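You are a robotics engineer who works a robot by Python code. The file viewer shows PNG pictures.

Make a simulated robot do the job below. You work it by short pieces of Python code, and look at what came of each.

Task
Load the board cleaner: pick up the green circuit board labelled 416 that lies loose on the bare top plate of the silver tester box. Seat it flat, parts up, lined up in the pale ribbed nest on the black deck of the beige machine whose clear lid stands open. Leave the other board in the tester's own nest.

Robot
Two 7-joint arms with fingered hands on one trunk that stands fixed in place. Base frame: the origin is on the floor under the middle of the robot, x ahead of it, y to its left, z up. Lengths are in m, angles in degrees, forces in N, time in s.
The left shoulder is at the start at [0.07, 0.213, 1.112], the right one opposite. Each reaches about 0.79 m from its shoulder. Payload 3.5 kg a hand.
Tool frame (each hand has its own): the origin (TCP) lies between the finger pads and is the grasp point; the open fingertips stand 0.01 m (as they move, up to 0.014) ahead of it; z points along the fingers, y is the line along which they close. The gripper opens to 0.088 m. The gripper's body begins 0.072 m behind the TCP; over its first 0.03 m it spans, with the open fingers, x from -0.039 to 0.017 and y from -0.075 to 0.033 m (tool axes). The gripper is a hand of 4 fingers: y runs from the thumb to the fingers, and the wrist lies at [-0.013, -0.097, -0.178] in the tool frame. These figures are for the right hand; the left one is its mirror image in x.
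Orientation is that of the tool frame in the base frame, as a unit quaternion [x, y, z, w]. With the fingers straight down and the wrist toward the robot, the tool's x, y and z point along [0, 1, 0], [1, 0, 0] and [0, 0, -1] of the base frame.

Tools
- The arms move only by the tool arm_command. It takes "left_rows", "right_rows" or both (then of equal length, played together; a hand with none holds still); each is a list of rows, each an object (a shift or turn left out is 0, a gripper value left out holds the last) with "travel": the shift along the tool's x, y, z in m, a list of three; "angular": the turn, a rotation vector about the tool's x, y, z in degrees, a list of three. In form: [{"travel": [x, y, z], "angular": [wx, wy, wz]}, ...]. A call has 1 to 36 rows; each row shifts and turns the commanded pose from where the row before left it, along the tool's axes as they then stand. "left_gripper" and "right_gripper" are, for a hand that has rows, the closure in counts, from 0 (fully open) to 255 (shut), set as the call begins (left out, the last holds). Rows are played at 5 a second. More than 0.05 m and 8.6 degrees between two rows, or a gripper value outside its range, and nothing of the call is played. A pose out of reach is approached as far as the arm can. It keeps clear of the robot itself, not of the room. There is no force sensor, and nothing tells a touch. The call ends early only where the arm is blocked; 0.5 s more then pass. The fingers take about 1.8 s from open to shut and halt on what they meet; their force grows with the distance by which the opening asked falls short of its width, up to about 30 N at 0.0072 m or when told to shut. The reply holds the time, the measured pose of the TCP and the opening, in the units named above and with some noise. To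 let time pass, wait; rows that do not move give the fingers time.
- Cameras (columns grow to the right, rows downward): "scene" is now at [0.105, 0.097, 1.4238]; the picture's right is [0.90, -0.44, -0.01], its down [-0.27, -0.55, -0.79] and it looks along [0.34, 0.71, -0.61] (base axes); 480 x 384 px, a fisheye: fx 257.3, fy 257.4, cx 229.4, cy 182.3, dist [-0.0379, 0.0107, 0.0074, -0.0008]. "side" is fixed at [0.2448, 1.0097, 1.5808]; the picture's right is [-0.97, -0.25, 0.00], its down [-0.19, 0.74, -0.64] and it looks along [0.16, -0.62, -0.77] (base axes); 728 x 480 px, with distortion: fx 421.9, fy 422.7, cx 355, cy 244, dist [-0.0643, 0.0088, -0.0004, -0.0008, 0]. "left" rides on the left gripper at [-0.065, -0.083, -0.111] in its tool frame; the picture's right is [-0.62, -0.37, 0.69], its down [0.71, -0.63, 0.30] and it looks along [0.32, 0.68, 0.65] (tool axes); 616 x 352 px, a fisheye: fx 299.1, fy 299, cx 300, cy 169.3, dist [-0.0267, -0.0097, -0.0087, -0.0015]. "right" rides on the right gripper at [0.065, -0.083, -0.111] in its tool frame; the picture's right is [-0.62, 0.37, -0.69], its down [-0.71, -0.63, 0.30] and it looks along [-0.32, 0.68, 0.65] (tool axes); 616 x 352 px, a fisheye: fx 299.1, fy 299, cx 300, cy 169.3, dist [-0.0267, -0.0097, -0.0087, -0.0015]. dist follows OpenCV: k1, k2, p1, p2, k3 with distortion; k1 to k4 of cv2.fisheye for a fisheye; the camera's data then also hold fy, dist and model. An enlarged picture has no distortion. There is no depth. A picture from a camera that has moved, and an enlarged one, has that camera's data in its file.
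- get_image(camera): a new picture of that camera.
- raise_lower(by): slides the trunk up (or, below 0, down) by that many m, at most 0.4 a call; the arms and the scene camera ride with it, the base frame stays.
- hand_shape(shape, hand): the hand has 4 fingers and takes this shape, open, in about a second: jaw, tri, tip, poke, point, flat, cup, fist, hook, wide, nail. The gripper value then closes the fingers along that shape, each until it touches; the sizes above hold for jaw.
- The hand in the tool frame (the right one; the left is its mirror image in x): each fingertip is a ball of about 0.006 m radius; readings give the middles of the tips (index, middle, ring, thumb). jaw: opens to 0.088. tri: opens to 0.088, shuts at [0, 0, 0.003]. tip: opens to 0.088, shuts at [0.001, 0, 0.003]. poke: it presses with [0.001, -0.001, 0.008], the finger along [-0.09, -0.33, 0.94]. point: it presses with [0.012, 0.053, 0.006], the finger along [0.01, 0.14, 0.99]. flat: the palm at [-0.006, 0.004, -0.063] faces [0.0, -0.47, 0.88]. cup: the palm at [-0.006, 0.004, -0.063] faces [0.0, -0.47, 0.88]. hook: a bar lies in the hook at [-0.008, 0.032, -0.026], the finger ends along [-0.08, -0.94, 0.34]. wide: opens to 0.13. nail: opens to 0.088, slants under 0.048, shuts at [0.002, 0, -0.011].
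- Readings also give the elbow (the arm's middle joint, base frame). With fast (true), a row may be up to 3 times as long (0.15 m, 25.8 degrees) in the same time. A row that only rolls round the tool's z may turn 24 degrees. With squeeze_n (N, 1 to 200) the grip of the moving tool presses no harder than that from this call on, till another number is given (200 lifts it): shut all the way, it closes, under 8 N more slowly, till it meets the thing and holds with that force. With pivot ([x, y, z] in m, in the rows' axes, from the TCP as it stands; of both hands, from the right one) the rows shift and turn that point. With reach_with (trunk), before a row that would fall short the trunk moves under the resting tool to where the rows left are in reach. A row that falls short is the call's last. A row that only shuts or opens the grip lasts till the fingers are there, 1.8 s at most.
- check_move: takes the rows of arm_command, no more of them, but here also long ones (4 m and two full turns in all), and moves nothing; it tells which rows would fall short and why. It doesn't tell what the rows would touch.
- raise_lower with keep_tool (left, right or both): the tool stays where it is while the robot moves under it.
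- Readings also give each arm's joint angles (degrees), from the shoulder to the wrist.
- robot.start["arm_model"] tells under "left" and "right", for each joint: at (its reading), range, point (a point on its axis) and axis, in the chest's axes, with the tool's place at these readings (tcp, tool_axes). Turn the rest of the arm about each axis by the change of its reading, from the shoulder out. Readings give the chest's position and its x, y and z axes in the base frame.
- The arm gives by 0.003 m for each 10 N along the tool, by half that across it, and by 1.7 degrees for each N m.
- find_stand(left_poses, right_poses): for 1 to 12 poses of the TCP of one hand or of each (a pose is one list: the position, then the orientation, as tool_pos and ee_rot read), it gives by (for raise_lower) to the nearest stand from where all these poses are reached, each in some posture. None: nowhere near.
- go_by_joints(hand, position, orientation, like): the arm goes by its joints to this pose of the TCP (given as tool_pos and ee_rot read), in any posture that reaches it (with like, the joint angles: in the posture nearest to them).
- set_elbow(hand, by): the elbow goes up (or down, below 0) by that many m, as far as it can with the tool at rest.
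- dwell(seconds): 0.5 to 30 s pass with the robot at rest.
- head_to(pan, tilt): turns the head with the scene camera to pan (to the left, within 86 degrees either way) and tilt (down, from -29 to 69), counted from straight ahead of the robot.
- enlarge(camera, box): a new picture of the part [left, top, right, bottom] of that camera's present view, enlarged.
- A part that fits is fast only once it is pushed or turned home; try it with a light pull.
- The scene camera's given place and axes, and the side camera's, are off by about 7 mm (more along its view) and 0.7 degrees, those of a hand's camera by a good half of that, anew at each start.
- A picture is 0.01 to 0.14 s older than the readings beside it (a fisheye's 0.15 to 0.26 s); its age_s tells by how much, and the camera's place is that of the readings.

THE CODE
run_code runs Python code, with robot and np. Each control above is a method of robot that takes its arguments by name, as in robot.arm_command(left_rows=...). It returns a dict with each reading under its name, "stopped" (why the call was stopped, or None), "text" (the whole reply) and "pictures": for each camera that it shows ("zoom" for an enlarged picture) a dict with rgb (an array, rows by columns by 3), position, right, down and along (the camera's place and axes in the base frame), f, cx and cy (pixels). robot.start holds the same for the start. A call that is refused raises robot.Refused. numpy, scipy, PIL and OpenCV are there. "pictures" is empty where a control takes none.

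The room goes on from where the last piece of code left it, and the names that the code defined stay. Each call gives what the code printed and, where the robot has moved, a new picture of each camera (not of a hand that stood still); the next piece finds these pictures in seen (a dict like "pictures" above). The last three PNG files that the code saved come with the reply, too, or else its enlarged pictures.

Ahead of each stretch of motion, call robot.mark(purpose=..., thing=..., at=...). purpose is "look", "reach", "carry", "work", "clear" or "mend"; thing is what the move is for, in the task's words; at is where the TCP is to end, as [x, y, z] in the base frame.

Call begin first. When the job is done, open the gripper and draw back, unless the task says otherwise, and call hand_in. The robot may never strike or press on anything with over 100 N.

Request:
begin()

```text
The code runs in /workdir/runs/start0.
clock: 0.0
left_tool_pos: [0.332, 0.4558, 1.1333]
left_ee_rot: [0.707, 0.707, 0.0, 0.002]
left_width: 0.0875
left_shape: jaw
left_fingertips: [[-0.0055, 0.0491, 0.0017], [0.0087, 0.0498, 0.0034], [0.0226, 0.051, -0.0005], [-0.0003, -0.0496, 0.001]]
left_joint angles: [165.5, -3.5, -83.8, 114.6, -68.9, -32.3, -25.5]
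left_elbow: [0.1482, 0.2263, 1.3974]
right_tool_pos: [0.5565, 0.0932, 1.0858]
right_ee_rot: [0.705, 0.709, 0.003, 0.001]
right_width: 0.0877
right_shape: jaw
right_fingertips: [[0.005, 0.0491, 0.0022], [-0.009, 0.049, 0.0034], [-0.0223, 0.0504, -0.0001], [0.0, -0.0505, 0.0011]]
right_joint angles: [134.4, -12.3, 67.7, 64.4, 70.5, -16.0, -11.7]
right_elbow: [0.2796, -0.1244, 1.2985]
trunk travel left (down, up): [-0.675, 0.165]
chest position: [0.0117, 0.0098, 1.1142]
chest axes: [[1.0, 0.0001, -0.0098], [-0.0002, 1.0, -0.009], [0.0098, 0.009, 0.9999]]
head pan, tilt: [64.2, 37.2]
at 0 s; pictures: scene, right, left, side
```

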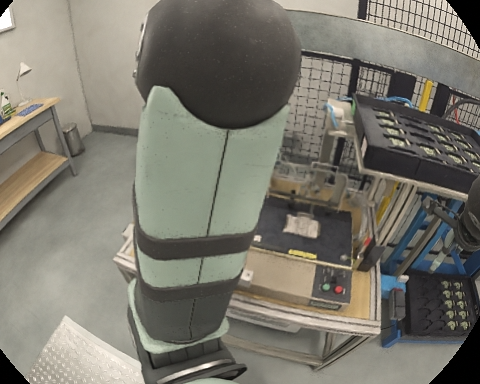

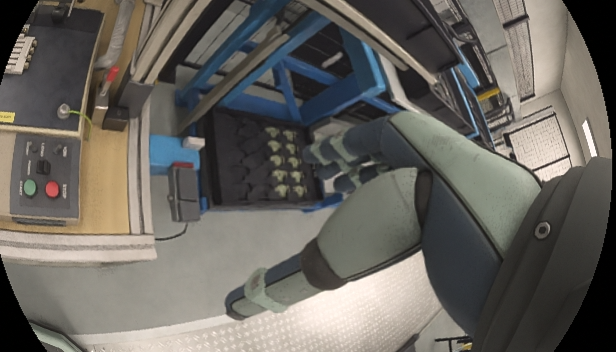

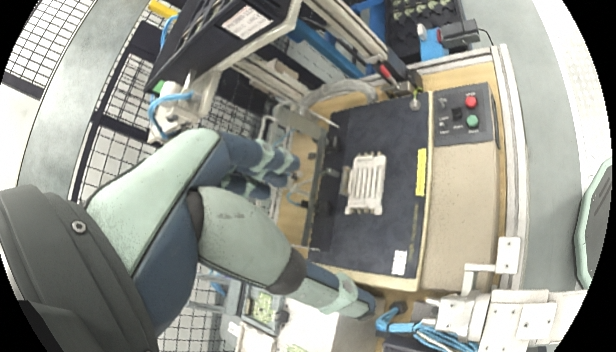

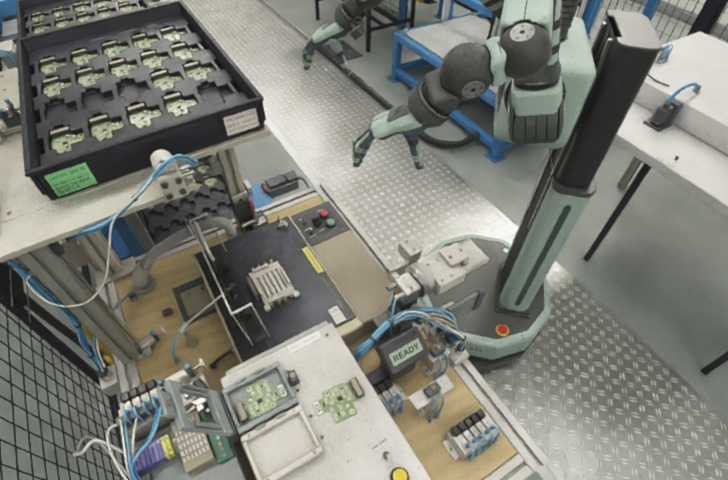

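```python
import numpy as np, cv2
from PIL import Image
print(robot.start.keys())
for k,v in robot.start['pictures'].items():
    print(k,{a:(b if a!='rgb' else b.shape) for a,b in v.items()})
print(robot.start['arm_model'])
z1=robot.enlarge(camera='side',box=[300,360,390,440])
z2=robot.enlarge(camera='side',box=[230,245,320,325])
z3=robot.enlarge(camera='side',box=[150,300,450,480])
for z in (z1,z2,z3):
    print({a:(b if a!='rgb' else b.shape) for a,b in z['pictures']['zoom'].items()})
print(z1['text'])
```

```text
dict_keys(['stopped', 'text', 'clock', 'left_tool_pos', 'left_ee_rot', 'left_width', 'left_shape', 'left_fingertips', 'left_joint angles', 'left_elbow', 'right_tool_pos', 'right_ee_rot', 'right_width', 'right_shape', 'right_fingertips', 'right_joint angles', 'right_elbow', 'trunk travel left (down, up)', 'chest position', 'chest axes', 'head pan, tilt', 'pictures', 'arm_model'])
scene {'position': array([0.105 , 0.097 , 1.4238]), 'right': array([ 0.9002, -0.4355, -0.005 ]), 'down': array([-0.2709, -0.5511, -0.7892]), 'along': array([ 0.3409,  0.7118, -0.6141]), 'f': 257.3, 'cx': 229.4, 'cy': 182.3, 'fy': 257.4, 'dist': array([-0.0379,  0.0107,  0.0074, -0.0008]), 'model': 'fisheye', 'age_s': 0.175, 'rgb': (384, 480, 3)}
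right {'position': array([0.4724, 0.1569, 1.1974]), 'right': array([ 0.3676, -0.619 ,  0.694 ]), 'down': array([-0.6256, -0.7168, -0.308 ]), 'along': array([ 0.6881, -0.321 , -0.6508]), 'f': 299.1, 'cx': 300.0, 'cy': 169.3, 'fy': 299.0, 'dist': array([-0.0267, -0.0097, -0.0087, -0.0015]), 'model': 'fisheye', 'age_s': 0.237, 'rgb': (352, 616, 3)}
left {'position': array([0.2487, 0.39  , 1.2441]), 'right': array([-0.3665, -0.6219, -0.692 ]), 'down': array([-0.6286,  0.7139, -0.3086]), 'along': array([ 0.6859,  0.3218, -0.6526]), 'f': 299.1, 'cx': 300.0, 'cy': 169.3, 'fy': 299.0, 'dist': array([-0.0267, -0.0097, -0.0087, -0.0015]), 'model': 'fisheye', 'age_s': 0.235, 'rgb': (352, 616, 3)}
side {'position': array([0.2448, 1.0097, 1.5808]), 'right': array([-0.9682, -0.2504,  0.    ]), 'down': array([-0.1927,  0.745 , -0.6386]), 'along': array([ 0.1599, -0.6183, -0.7695]), 'f': 421.9, 'cx': 355.0, 'cy': 244.0, 'fy': 422.7, 'dist': array([-0.0643,  0.0088, -0.0004, -0.0008,  0.    ]), 'model': 'radial', 'age_s': 0.037, 'rgb': (480, 728, 3)}
{'left': {'at': [165.48, -3.48, -83.75, 114.56, -68.91, -32.27, -25.46], 'range': [[-66.0, 170.0], [-23.0, 147.0], [-147.0, 147.0], [2.0, 144.0], [-84.0, 84.0], [-115.0, 115.0], [-172.0, 172.0]], 'point': [[0.0591, 0.1355, -0.001], [0.0591, 0.2029, -0.0003], [0.0804, 0.1968, 0.0854], [0.1336, 0.2111, 0.2865], [0.1434, 0.4275, 0.2316], [0.2086, 0.4446, 0.2054], [0.2427, 0.4453, 0.1623]], 'axis': [[0.0001, -1.0, -0.009], [-0.9705, -0.0022, 0.2412], [-0.2408, 0.0694, -0.9681], [-0.9631, 0.1063, 0.2472], [0.2689, 0.3492, 0.8976], [0.338, -0.9069, 0.2515], [-0.6191, -0.013, 0.7852]], 'slides': [False, False, False, False, False, False, False], 'tcp': [0.3093, 0.4349, 0.0296], 'tool_axes': [[-0.0005, 0.9999, 0.0161], [0.9998, 0.0001, 0.0218], [0.0218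, 0.0161, -0.9996]]}, 'right': {'at': [134.45, -12.28, 67.73, 64.37, 70.47, -16.05, -11.7], 'range': [[-66.0, 170.0], [-23.0, 147.0], [-147.0, 147.0], [2.0, 144.0], [-84.0, 84.0], [-115.0, 115.0], [-172.0, 172.0]], 'point': [[0.0591, -0.1553, -0.0036], [0.0591, -0.2228, -0.0042], [0.1203, -0.2045, 0.0572], [0.2667, -0.1356, 0.1888], [0.375, 0.0596, 0.1985], [0.4336, 0.0566, 0.1562], [0.4677, 0.0576, 0.1131]], 'axis': [[0.0001, -1.0, -0.009], [0.7072, 0.0064, -0.707], [0.6908, 0.2065, 0.6929], [-0.7115, 0.3649, 0.6005], [-0.5671, 0.2066, -0.7973], [-0.1533, -0.9776, -0.1442], [0.621, 0.0182, -0.7836]], 'slides': [False, False, False, False, False, False, False], 'tcp': [0.5347, 0.0731, -0.019], 'tool_axes': [[-0.0057, 0.9998, 0.0187], [0.9997, 0.0053, 0.0243], [0.0242, 0.0189, -0.9995]]}}
{'position': array([0.2448, 1.0097, 1.5808]), 'right': array([-0.9682, -0.2504,  0.    ]), 'down': array([-0.1927,  0.745 , -0.6386]), 'along': array([ 0.1599, -0.6183, -0.7695]), 'f': 2457.2, 'cx': 422.6, 'cy': -678.1, 'age_s': 0.037, 'rgb': (479, 728, 3)}
{'position': array([0.2448, 1.0097, 1.5808]), 'right': array([-0.9682, -0.2504,  0.    ]), 'down': array([-0.1927,  0.745 , -0.6386]), 'along': array([ 0.1599, -0.6183, -0.7695]), 'f': 2508.5, 'cx': 842.3, 'cy': -5.8, 'age_s': 0.037, 'rgb': (479, 728, 3)}
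{'position': array([0.2448, 1.0097, 1.5808]), 'right': array([-0.9682, -0.2504,  0.    ]), 'down': array([-0.1927,  0.745 , -0.6386]), 'along': array([ 0.1599, -0.6183, -0.7695]), 'f': 992.1, 'cx': 498.6, 'cy': -113.4, 'age_s': 0.037, 'rgb': (479, 728, 3)}
5.82 times; it has an f, cx and cy of its own
at 0 s; pictures: 002_zoom.png, 003_zoom.png, 004_zoom.png
```

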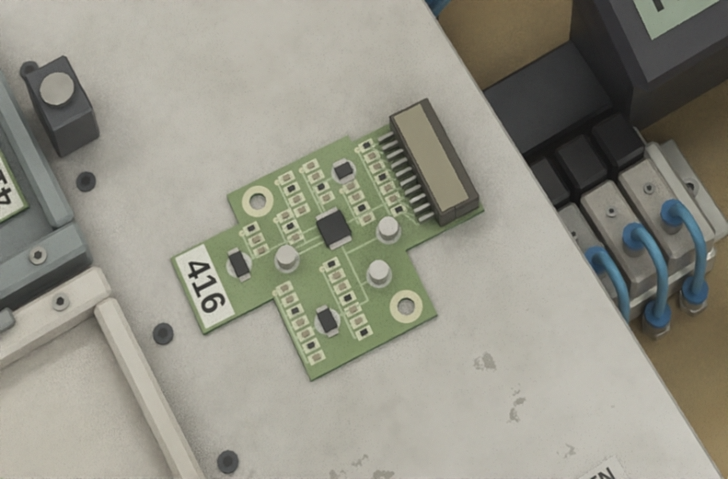

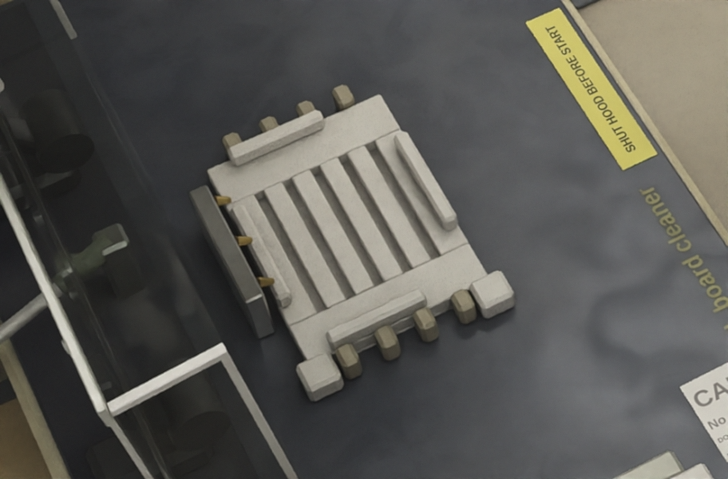

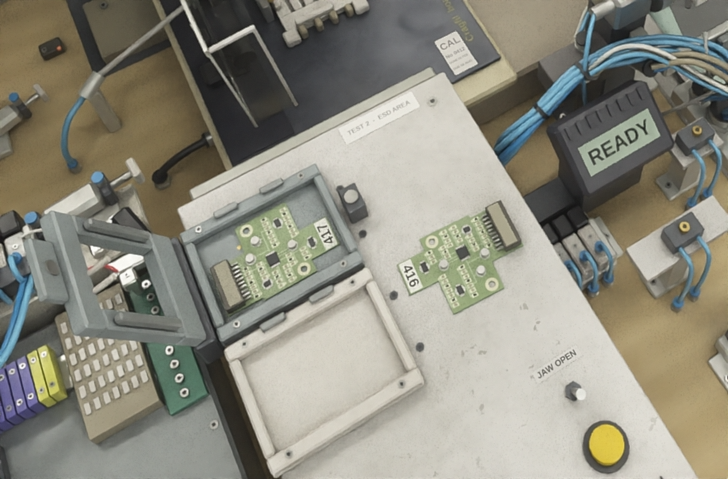

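```python
S0=robot.start['pictures']
zs1,zs2,zs3=[z['pictures']['zoom'] for z in (z1,z2,z3)]
zl1=robot.enlarge(camera='left',box=[320,140,410,225])['pictures']['zoom']
zl2=robot.enlarge(camera='left',box=[220,270,370,352])['pictures']['zoom']
zc1=robot.enlarge(camera='scene',box=[265,195,340,255])['pictures']['zoom']
for z in (zl1,zl2,zc1):
    print({a:(b if a!='rgb' else b.shape) for a,b in z.items()})
```

```text
{'position': array([0.2487, 0.39  , 1.2441]), 'right': array([-0.3665, -0.6219, -0.692 ]), 'down': array([-0.6286,  0.7139, -0.3086]), 'along': array([ 0.6859,  0.3218, -0.6526]), 'f': 1895.7, 'cx': -127.4, 'cy': 217.7, 'age_s': 0.235, 'rgb': (616, 616, 3)}
{'position': array([0.2487, 0.39  , 1.2441]), 'right': array([-0.3665, -0.6219, -0.692 ]), 'down': array([-0.6286,  0.7139, -0.3086]), 'along': array([ 0.6859,  0.3218, -0.6526]), 'f': 1022.7, 'cx': 329.8, 'cy': -248.6, 'age_s': 0.235, 'rgb': (616, 616, 3)}
{'position': array([0.105 , 0.097 , 1.4238]), 'right': array([ 0.9002, -0.4355, -0.005 ]), 'down': array([-0.2709, -0.5511, -0.7892]), 'along': array([ 0.3409,  0.7118, -0.6141]), 'f': 1419.4, 'cx': -198.5, 'cy': -18.2, 'age_s': 0.175, 'rgb': (480, 480, 3)}
at 0 s; pictures: 005_zoom.png, 006_zoom.png, 007_zoom.png
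```

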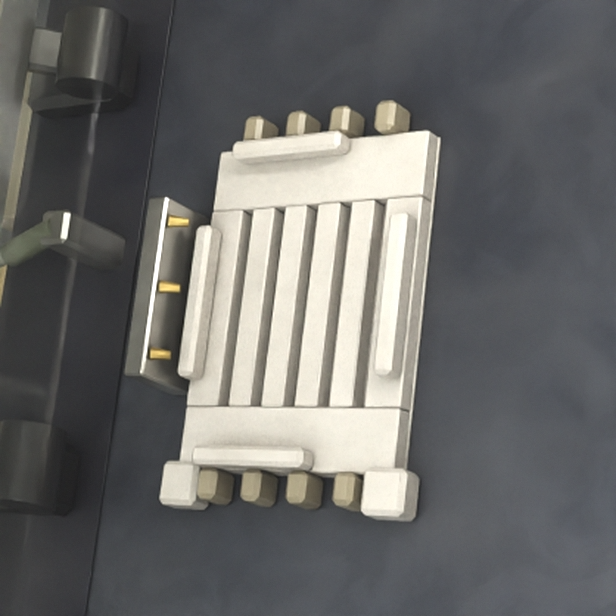

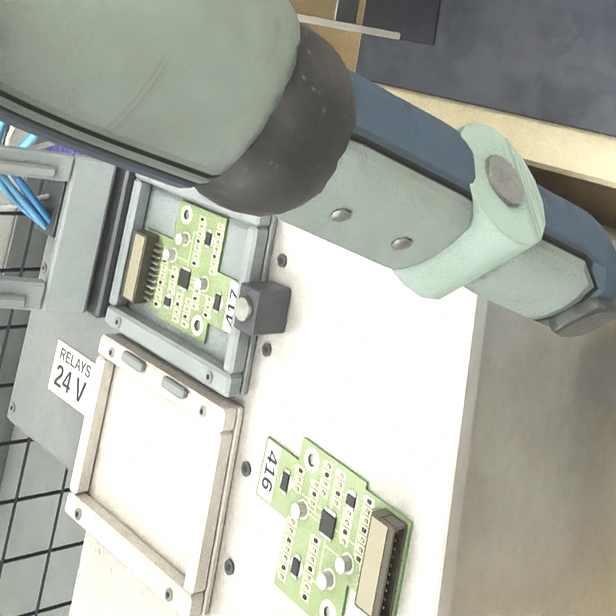

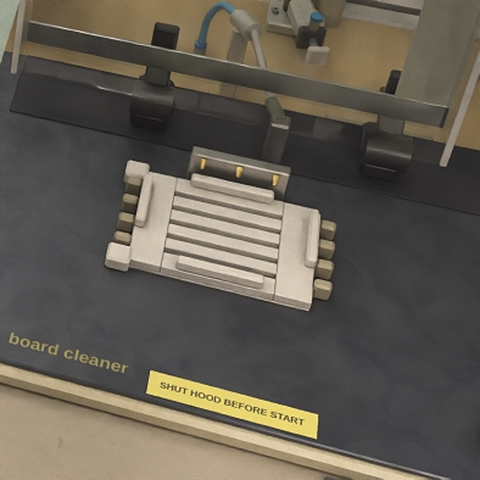

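```python
def ray(p,u,v):
    if 'model' in p and p.get('dist') is not None:
        K=np.array([[p['f'],0,p['cx']],[0,p.get('fy',p['f']),p['cy']],[0,0,1]])
        pt=np.array([[[u,v]]],float)
        if p['model']=='fisheye': x,y=cv2.fisheye.undistortPoints(pt,K,np.array(p['dist']))[0,0]
        else: x,y=cv2.undistortPoints(pt,K,np.array(p['dist']))[0,0]
    else:
        x=(u-p['cx'])/p['f']; y=(v-p['cy'])/p['f']
    d=x*p['right']+y*p['down']+p['along']
    return np.array(p['position']),d/np.linalg.norm(d)
def tri(*obs):
    A=np.zeros((3,3));b=np.zeros(3);R=[ray(*o) for o in obs]
    for o,d in R:
        M=np.eye(3)-np.outer(d,d);A+=M;b+=M@o
    X=np.linalg.solve(A,b)
    return X,[round(1000*np.linalg.norm(np.cross(X-o,d)),1) for o,d in R]
def onz(p,u,v,z):
    o,d=ray(p,u,v);return o+d*(z-o[2])/d[2]
def proj(p,X):
    X=np.atleast_2d(X)-p['position']
    c=np.stack([X@p['right'],X@p['down'],X@p['along']],1)
    if 'model' in p:
        K=np.array([[p['f'],0,p['cx']],[0,p.get('fy',p['f']),p['cy']],[0,0,1]])
        if p['model']=='fisheye': return cv2.fisheye.projectPoints(c[None],np.zeros(3),np.zeros(3),K,np.array(p['dist']))[0][0]
        return cv2.projectPoints(c,np.zeros(3),np.zeros(3),K,np.array(p['dist']))[0][:,0]
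    return np.stack([p['f']*c[:,0]/c[:,2]+p['cx'],p['f']*c[:,1]/c[:,2]+p['cy']],1)
np.set_printoptions(precision=4,suppress=True)
# board
pairs={'hole1':((257,201),(313,460)),'hole2':((405,306),(327,610)),'lab_a':((171,260),(268,437)),'lab_b':((205,334),(257,495)),
'shoulder':((228,193),(304,437)),'cornerB':((310,380),(274,584)),'chip':((333,229),(328,523))}
for k,(a,b) in pairs.items(): print(k,*tri((zs1,*a),(zl2,*b)))
# nest
pairs={'pin1':((223,200),(178,221),(275,181)),'pin2':((244,241),(169,288),(239,172)),'pin3':((266,282),(160,354),(203,163)),
'FRcorner':((381,95),(430,131),(310,304)),'blkFL':((492,290),(385,492),(118,254)),'blkRL':((319,373),(178,482),(137,168))}
for k,(a,b,c) in pairs.items(): print(k,*tri((zs2,*a),(zl1,*b),(zc1,*c)), *tri((zs2,*a),(zl1,*b)))
def save(p,name,s=2):
    Image.fromarray(p['rgb']).resize((p['rgb'].shape[1]*s,p['rgb'].shape[0]*s),Image.LANCZOS).save(name)
save(S0['side'],'side0.png');save(S0['left'],'left0.png');save(S0['scene'],'scene0.png')
```

```text
hole1 [0.3618 0.7657 0.8553] [np.float64(3.4), np.float64(3.4)]
hole2 [0.3125 0.7842 0.8553] [np.float64(4.2), np.float64(4.2)]
lab_a [0.3813 0.7883 0.8551] [np.float64(3.6), np.float64(3.6)]
lab_b [0.3651 0.8058 0.855 ] [np.float64(3.4), np.float64(3.4)]
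shoulder [0.371  0.7657 0.8561] [np.float64(3.7), np.float64(3.7)]
cornerB [0.3325 0.8106 0.8551] [np.float64(3.4), np.float64(3.4)]
chip [0.3381 0.7682 0.8557] [np.float64(3.8), np.float64(3.8)]
pin1 [0.6247 0.525  0.785 ] [np.float64(8.5), np.float64(1.2), np.float64(8.4)] [0.6217 0.5254 0.7818] [np.float64(4.3), np.float64(4.3)]
pin2 [0.6093 0.5407 0.7848] [np.float64(8.6), np.float64(1.4), np.float64(8.8)] [0.6064 0.541  0.7812] [np.float64(4.2), np.float64(4.2)]
pin3 [0.5938 0.5561 0.7852] [np.float64(8.7), np.float64(1.9), np.float64(8.9)] [0.5912 0.5561 0.7809] [np.float64(4.3), np.float64(4.3)]
FRcorner [0.5908 0.4508 0.769 ] [np.float64(8.6), np.float64(0.9), np.float64(8.1)] [0.5876 0.4513 0.7666] [np.float64(4.6), np.float64(4.6)]
blkFL [0.5144 0.5296 0.7695] [np.float64(8.0), np.float64(1.7), np.float64(7.3)] [0.512  0.5295 0.7657] [np.float64(4.4), np.float64(4.4)]
blkRL [0.5649 0.5808 0.7711] [np.float64(8.8), np.float64(2.5), np.float64(8.6)] [0.5627 0.5806 0.766 ] [np.float64(4.7), np.float64(4.7)]
at 0 s; pictures: side0.png, left0.png, scene0.png
```

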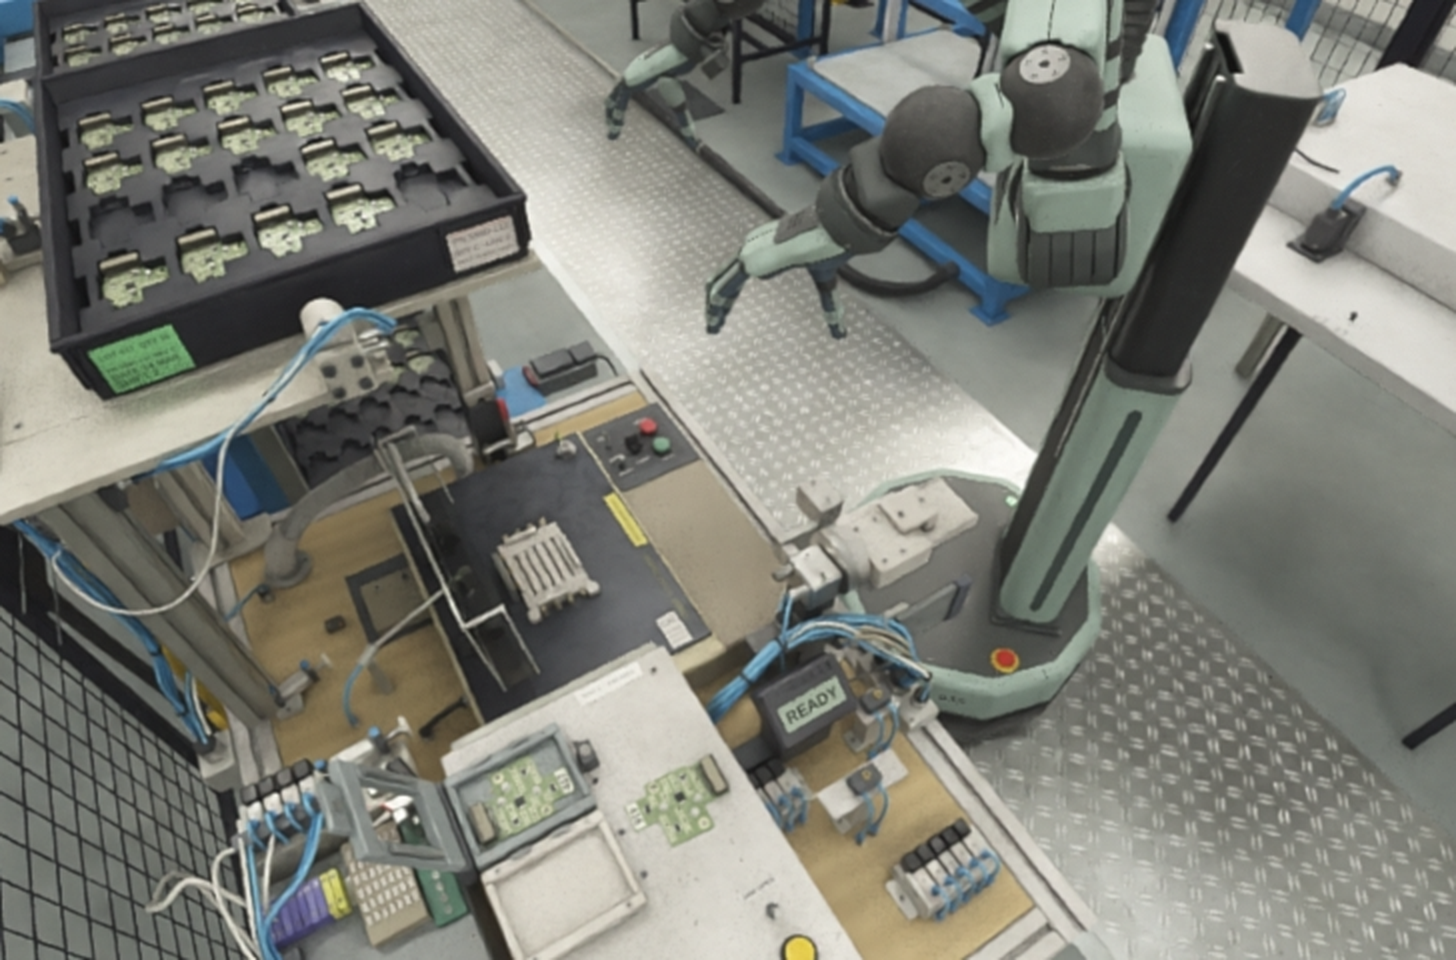

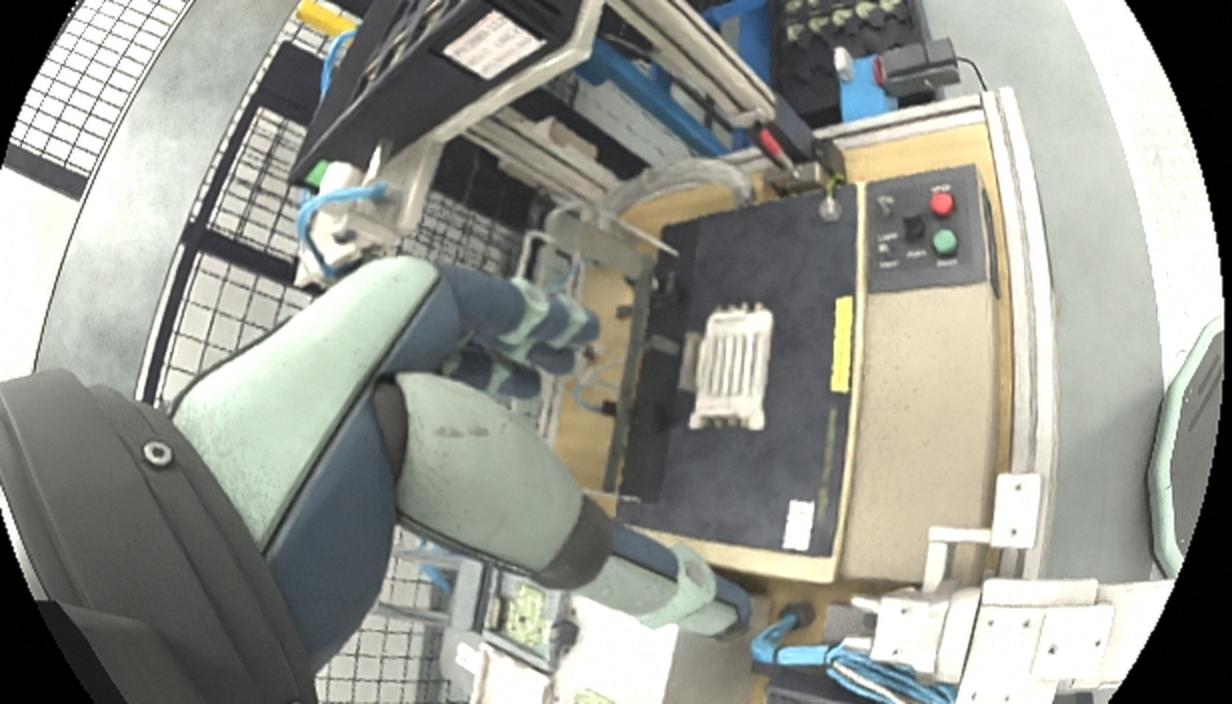

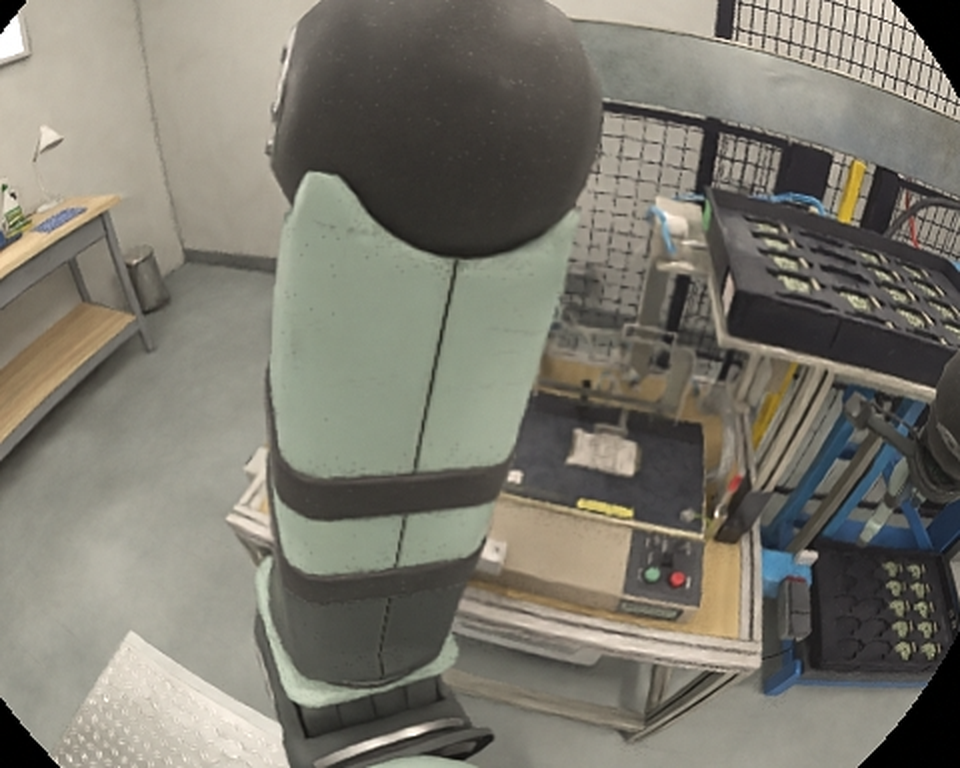

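```python
def ortho(p,c,z,half=0.07,ang=0,n=840,grid=0.01):
    # image: up = direction ang (deg) in base, right = ang-90
    a=np.radians(ang);U=np.array([np.cos(a),np.sin(a),0]);Rr=np.array([np.sin(a),-np.cos(a),0])
    g=(np.arange(n)-n/2+.5)*2*half/n
    X=np.array([c[0],c[1],z])+g[None,:,None]*Rr-g[:,None,None]*U
    uv=proj(p,X.reshape(-1,3)).reshape(n,n,2).astype(np.float32)
    im=cv2.remap(p['rgb'],uv[...,0],uv[...,1],cv2.INTER_CUBIC)
    if grid:
        k=int(half/grid)
        for i in range(-k,k+1):
            for j in range(-k,k+1):
                cv2.circle(im,(int(n/2+i*grid*n/2/half),int(n/2+j*grid*n/2/half)),2 if (i or j) else 4,(255,0,0),-1)
    return im
a=ortho(zs1,(0.338,0.768),0.855,ang=45);b=ortho(zl2,(0.338,0.768),0.855,ang=45)
Image.fromarray(np.hstack([a,b])).save('o1.png')
a=ortho(zs2,(0.575,0.515),0.768,ang=45);b=ortho(zl1,(0.575,0.515),0.768,ang=45)
Image.fromarray(np.hstack([a,b])).save('o2.png')
```

```text
at 0 s; pictures: o1.png, o2.png
```

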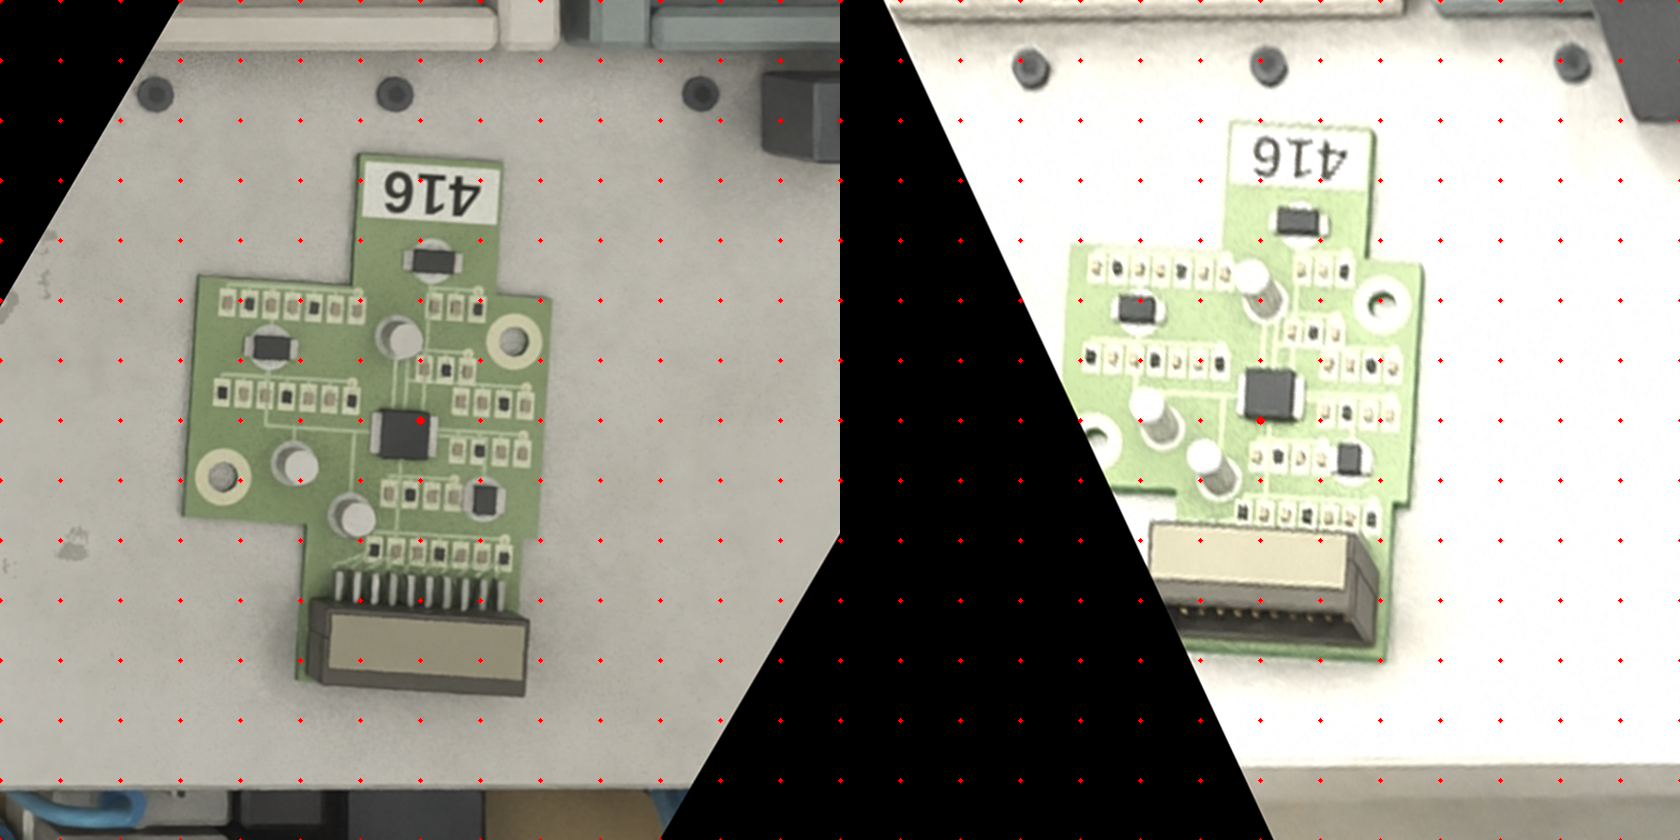

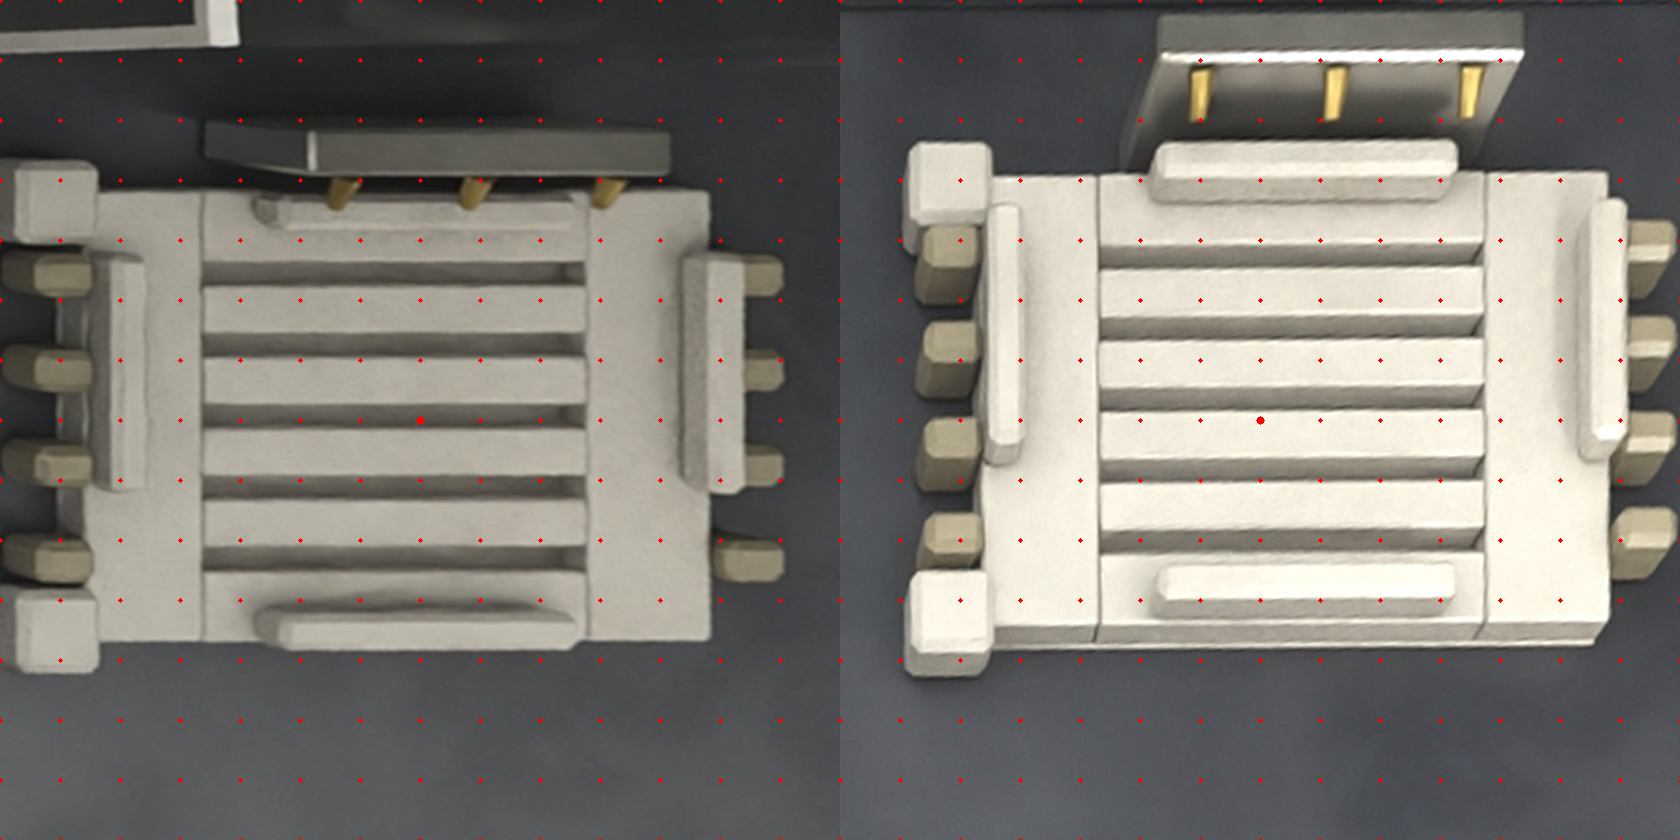

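```python
za=robot.enlarge(camera='side',box=[370,215,510,380])['pictures']['zoom']
zb=robot.enlarge(camera='left',box=[370,220,600,352])['pictures']['zoom']
zc=robot.enlarge(camera='side',box=[140,130,300,370])['pictures']['zoom']
for k,(a,b) in {'c_top1':((390,118),(374,510)),'c_top2':((424,99),(404,523)),'cap1':((287,256),(297,511)),'cap2':((387,226),(342,565)),'cap3':((378,271),(323,580)),'tan1':((396,121),(374,514)),'tan2':((419,107),(392,520))}.items():
    print(k,*tri((zs1,*a),(zl2,*b)))
```

```text
c_top1 [0.3299 0.7345 0.8631] [np.float64(4.0), np.float64(4.0)]
c_top2 [0.3213 0.725  0.8595] [np.float64(3.4), np.float64(3.4)]
cap1 [0.3483 0.7801 0.8592] [np.float64(3.6), np.float64(3.6)]
cap2 [0.3223 0.7646 0.8591] [np.float64(3.4), np.float64(3.4)]
cap3 [0.3217 0.7777 0.8589] [np.float64(3.7), np.float64(3.7)]
tan1 [0.3283 0.735  0.8633] [np.float64(4.4), np.float64(4.4)]
tan2 [0.323  0.7285 0.8617] [np.float64(4.5), np.float64(4.5)]
at 0 s; pictures: 008_zoom.png, 009_zoom.png, 010_zoom.png
```

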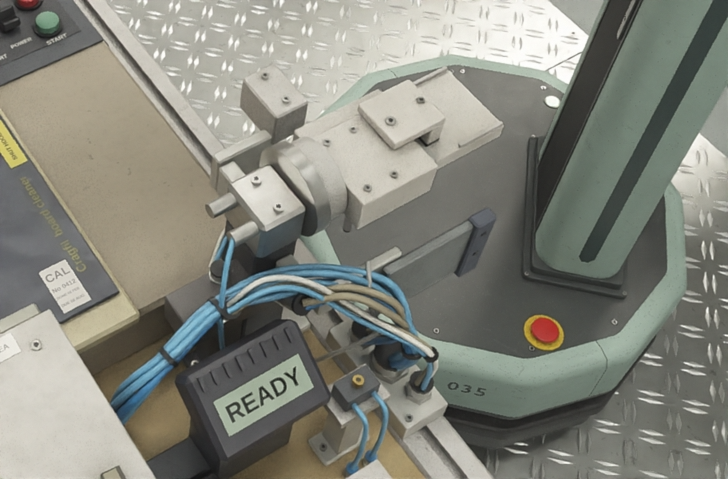

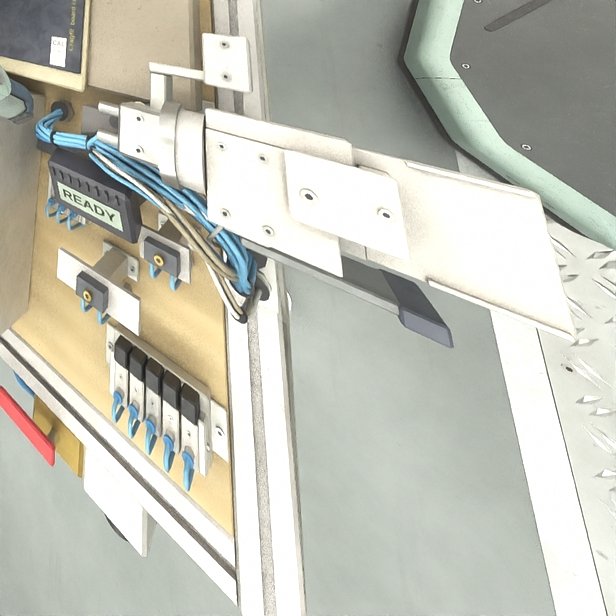

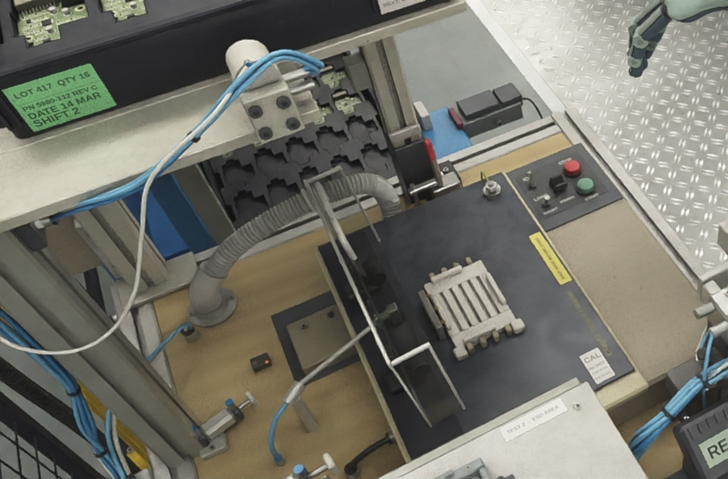

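```python
for k,(a,b) in {'plate scr1':((391,121),(309,196)),'plate scr2':((421,100),(386,213)),'blk scr':((265,76),(225,45)),'blk scr2':((287,100),(225,76)),'far corner':((503,124),(574,338)),'ready':((264,394),(90,205)),'c1':((256,180),(139,118))}.items():
    print(k,*tri((za,*a),(zb,*b)))
# shelf corner, tray label
print('shelf',*tri((S0['side'],268,128),(S0['left'],294,27)))
print('tray label',*tri((S0['side'],241,122),(S0['left'],246,22),(S0['scene'],364,149)))
print('cyl',*tri((S0['side'],161,157),(S0['left'],170,88),(S0['scene'],337,108)))
zd=robot.enlarge(camera='scene',box=[255,130,385,260])['pictures']['zoom']
ze=robot.enlarge(camera='left',box=[230,70,370,290])['pictures']['zoom']
zf=robot.enlarge(camera='left',box=[270,320,330,352])['pictures']['zoom']
```

```text
plate scr1 [0.1907 0.4268 0.8743] [np.float64(4.9), np.float64(4.9)]
plate scr2 [0.1712 0.4007 0.8733] [np.float64(5.1), np.float64(5.1)]
blk scr [0.2892 0.3884 0.8541] [np.float64(4.3), np.float64(4.3)]
blk scr2 [0.2697 0.4081 0.8539] [np.float64(5.5), np.float64(5.5)]
far corner [0.1045 0.3838 0.8431] [np.float64(5.4), np.float64(5.4)]
ready [0.2424 0.6219 0.7893] [np.float64(4.1), np.float64(4.1)]
c1 [0.2783 0.492  0.8587] [np.float64(4.6), np.float64(4.6)]
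shelf [0.5837 0.3769 1.0909] [np.float64(3.4), np.float64(3.4)]
tray label [0.6247 0.4078 1.1284] [np.float64(6.2), np.float64(1.6), np.float64(7.6)]
cyl [0.6859 0.566  1.1586] [np.float64(6.4), np.float64(11.1), np.float64(14.9)]
at 0 s; pictures: 011_zoom.png, 012_zoom.png, 013_zoom.png
```

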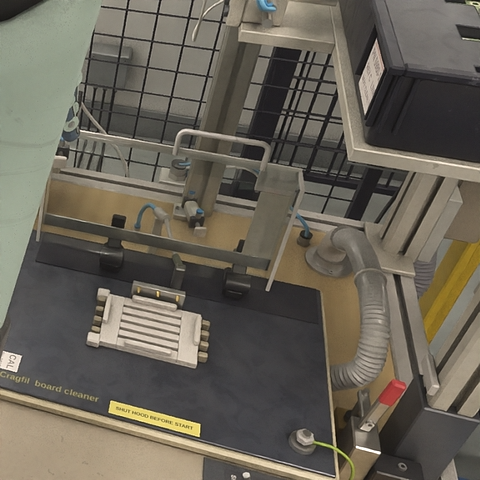

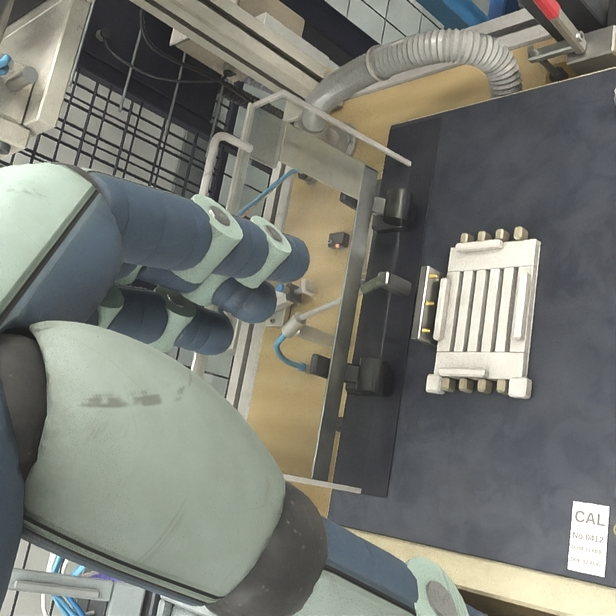

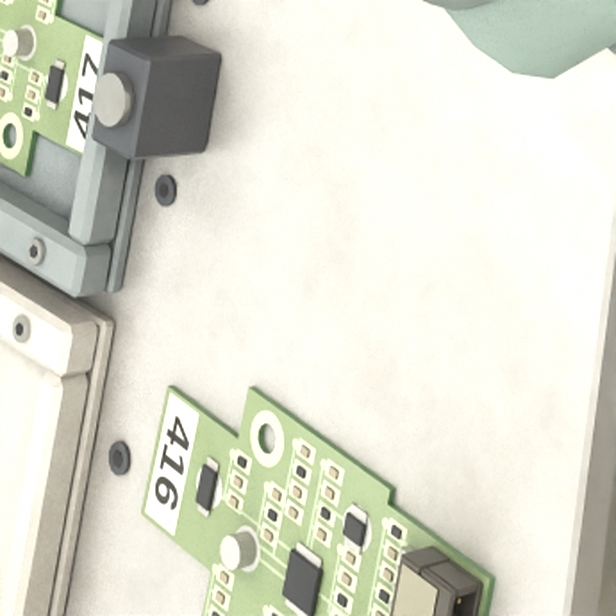

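```python
from scipy.spatial.transform import Rotation as Rot
print('lid L bottom front',*tri((zc,465,408),(ze,360,490),(zd,38,240)))
print('lid R bottom front',*tri((zc,380,240),(ze,410,164),(zd,268,290)))
print('lid R top front',*tri((zc,342,168),(ze,283,93),(zd,303,172)))
print('lid L top front',*tri((zc,429,344),(zd,48,150)))
print('shelf c',*tri((zc,465,8),(zd,350,150)))
def Rdown(yaw,tilt=0):
    a=np.radians(yaw);y=np.array([np.cos(a),np.sin(a),0]);z=np.array([0,0,-1.]);x=np.cross(y,z)
    return Rot.from_matrix(np.stack([x,y,z],1))*Rot.from_rotvec([np.radians(tilt),0,0])
def pose(p,R): return list(map(float,p))+list(map(float,R.as_quat()))
st=robot.start
P0=np.array(st['left_tool_pos']);R0=Rot.from_quat(st['left_ee_rot'])
def rows_between(poses):
    rows=[]
    for (p,R),(q,Q) in zip(poses[:-1],poses[1:]):
        rows.append({'travel':[float(v) for v in R.inv().apply(np.array(q)-np.array(p))],'angular':[float(v) for v in (R.inv()*Q).as_rotvec(degrees=True)]})
    return rows
for name,(y1,y2,pl) in {'A':(-48.5,45,(0.60,0.492,0.778)),'B':(41.5,135,(0.60,0.492,0.778)),"A'":(131.5,45,(0.55,0.54,0.778)),"B'":(41.5,-45,(0.55,0.54,0.778))}.items():
    print(name,robot.find_stand(left_poses=[pose((0.312,0.74,0.86),Rdown(y1)),pose(pl,Rdown(y2))])['text'])
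    print(robot.check_move(left_rows=rows_between([(P0,R0),((0.312,0.74,0.95),Rdown(y1)),((0.312,0.74,0.86),Rdown(y1)),((0.312,0.74,0.92),Rdown(y1)),((pl[0],pl[1],0.83),Rdown(y2)),(pl,Rdown(y2))]))['text'])
```

```text
lid L bottom front [0.5215 0.6609 0.8055] [np.float64(8.7), np.float64(3.2), np.float64(8.8)]
lid R bottom front [0.7055 0.4768 0.8059] [np.float64(9.2), np.float64(1.0), np.float64(10.2)]
lid R top front [0.7084 0.489  0.949 ] [np.float64(12.8), np.float64(8.7), np.float64(19.5)]
lid L top front [0.5287 0.6689 0.9358] [np.float64(5.0), np.float64(5.0)]
shelf c [0.5848 0.3796 1.0946] [np.float64(8.6), np.float64(8.6)]
A by: None
left hand would fall short: row 1, 2, 3, 4 (row 1: the arm would meet the robot's body; short by 0.095 m and 14.0 degrees; another posture of the arm reaches the last pose; with reach_with the robot looks for a place from which the rows are in reach)
left fingertips at the last pose, as now bent (base frame): [[0.637, 0.522, 0.776], [0.628, 0.532, 0.775], [0.618, 0.542, 0.778], [0.563, 0.455, 0.776]]
B by: None
left hand would fall short: row 4, 5 (row 4: the arm is stretched; short by 0.042 m and 9.0 degrees; no clear posture reaches the last pose from here; with reach_with the robot looks for a place from which the rows are in reach)
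left fingertips at the last pose, as now bent (base frame): [[0.568, 0.529, 0.776], [0.557, 0.519, 0.775], [0.547, 0.509, 0.777], [0.634, 0.455, 0.776]]
A' by: -0.1
every row is in reach
left fingertips at the last pose, as now bent (base frame): [[0.587, 0.569, 0.776], [0.578, 0.58, 0.775], [0.568, 0.59, 0.778], [0.513, 0.503, 0.776]]
B' by: None
left hand would fall short: row 5 (row 5: the arm is stretched; short by 0.034 m and 0.0 degrees; the last pose is in reach with the trunk moved by -0.05 m; with reach_with the robot looks for a place from which the rows are in reach)
left fingertips at the last pose, as now bent (base frame): [[0.58, 0.5, 0.775], [0.59, 0.509, 0.775], [0.6, 0.519, 0.778], [0.513, 0.574, 0.777]]
at 0 s; pictures: scene, side
```

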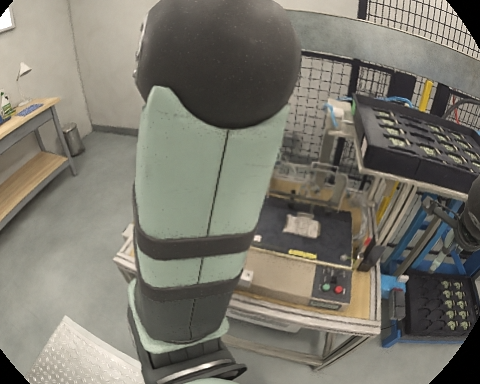

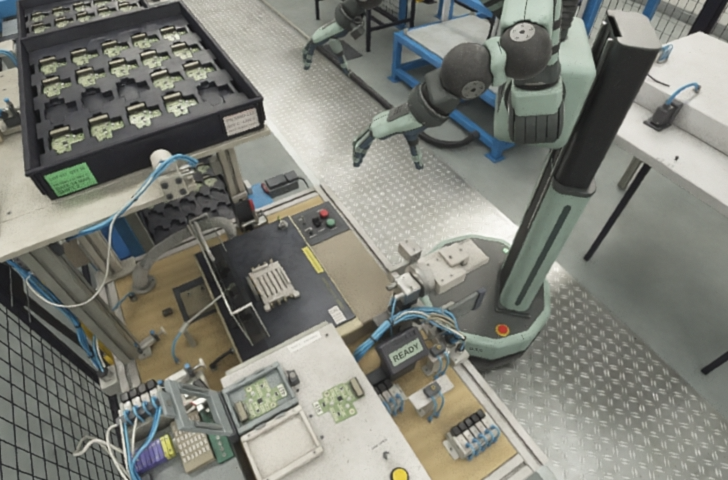

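```python
from scipy.optimize import least_squares
M=st['arm_model']['left']
q0=np.array(M['at']);rng=np.array(M['range']);pts=np.array(M['point']);axs=np.array(M['axis']);axs/=np.linalg.norm(axs,axis=1)[:,None]
Cp=np.array(st['chest position']);CA=np.array(st['chest axes']).T
def rm(ax,a):
    K=np.array([[0,-ax[2],ax[1]],[ax[2],0,-ax[0]],[-ax[1],ax[0],0]]);return np.eye(3)+np.sin(a)*K+(1-np.cos(a))*K@K
TA=Rot.from_matrix(np.array(M['tool_axes']).T).as_matrix()
def fk(q,dz=0):
    R=np.eye(3);t=np.zeros(3);J=[]
    for i in range(7):
        J.append(R@pts[i]+t)
        r=rm(axs[i],np.radians(q[i]-q0[i]));t=R@(pts[i]-r@pts[i])+t;R=R@r
    p=R@np.array(M['tcp'])+t
    off=Cp+[0,0,dz]
    return p+off,R@TA,np.array(J)+off
print(fk(q0)[0],P0, fk(q0)[1],R0.as_matrix())
def fk(q,dz=0):
    R=np.eye(3);t=np.zeros(3);J=[]
    for i in range(7):
        J.append(R@pts[i]+t)
        r=rm(axs[i],np.radians(q[i]-q0[i]));t=R@(pts[i]-r@pts[i])+t;R=R@r
    p=R@np.array(M['tcp'])+t
    off=Cp+[0,0,dz]
    return CA@p+off,CA@R@TA,np.array(J)@CA.T+off
print(fk(q0)[0],P0, fk(q0)[1]);print(fk(q0)[2])
```

```text
[0.321  0.4447 1.1438] [0.332  0.4558 1.1333] [[-0.0005  0.9998  0.0218]
 [ 0.9999  0.0001  0.0161]
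 [ 0.0161  0.0218 -0.9996]] [[ 0.      1.      0.0028]
 [ 1.      0.     -0.0028]
 [-0.0028  0.0028 -1.    ]]
[0.3212 0.445  1.1369] [0.332  0.4558 1.1333] [[-0.0005  1.      0.012 ]
 [ 1.      0.0004  0.0071]
 [ 0.0071  0.012  -0.9999]]
[[0.0708 0.1453 1.1114]
 [0.0708 0.2127 1.1115]
 [0.0929 0.2074 1.197 ]
 [0.1481 0.2235 1.3975]
 [0.1573 0.4394 1.3405]
 [0.2222 0.4563 1.3135]
 [0.2559 0.4566 1.2701]]
at 0 s; pictures: none, as the robot has not moved
```

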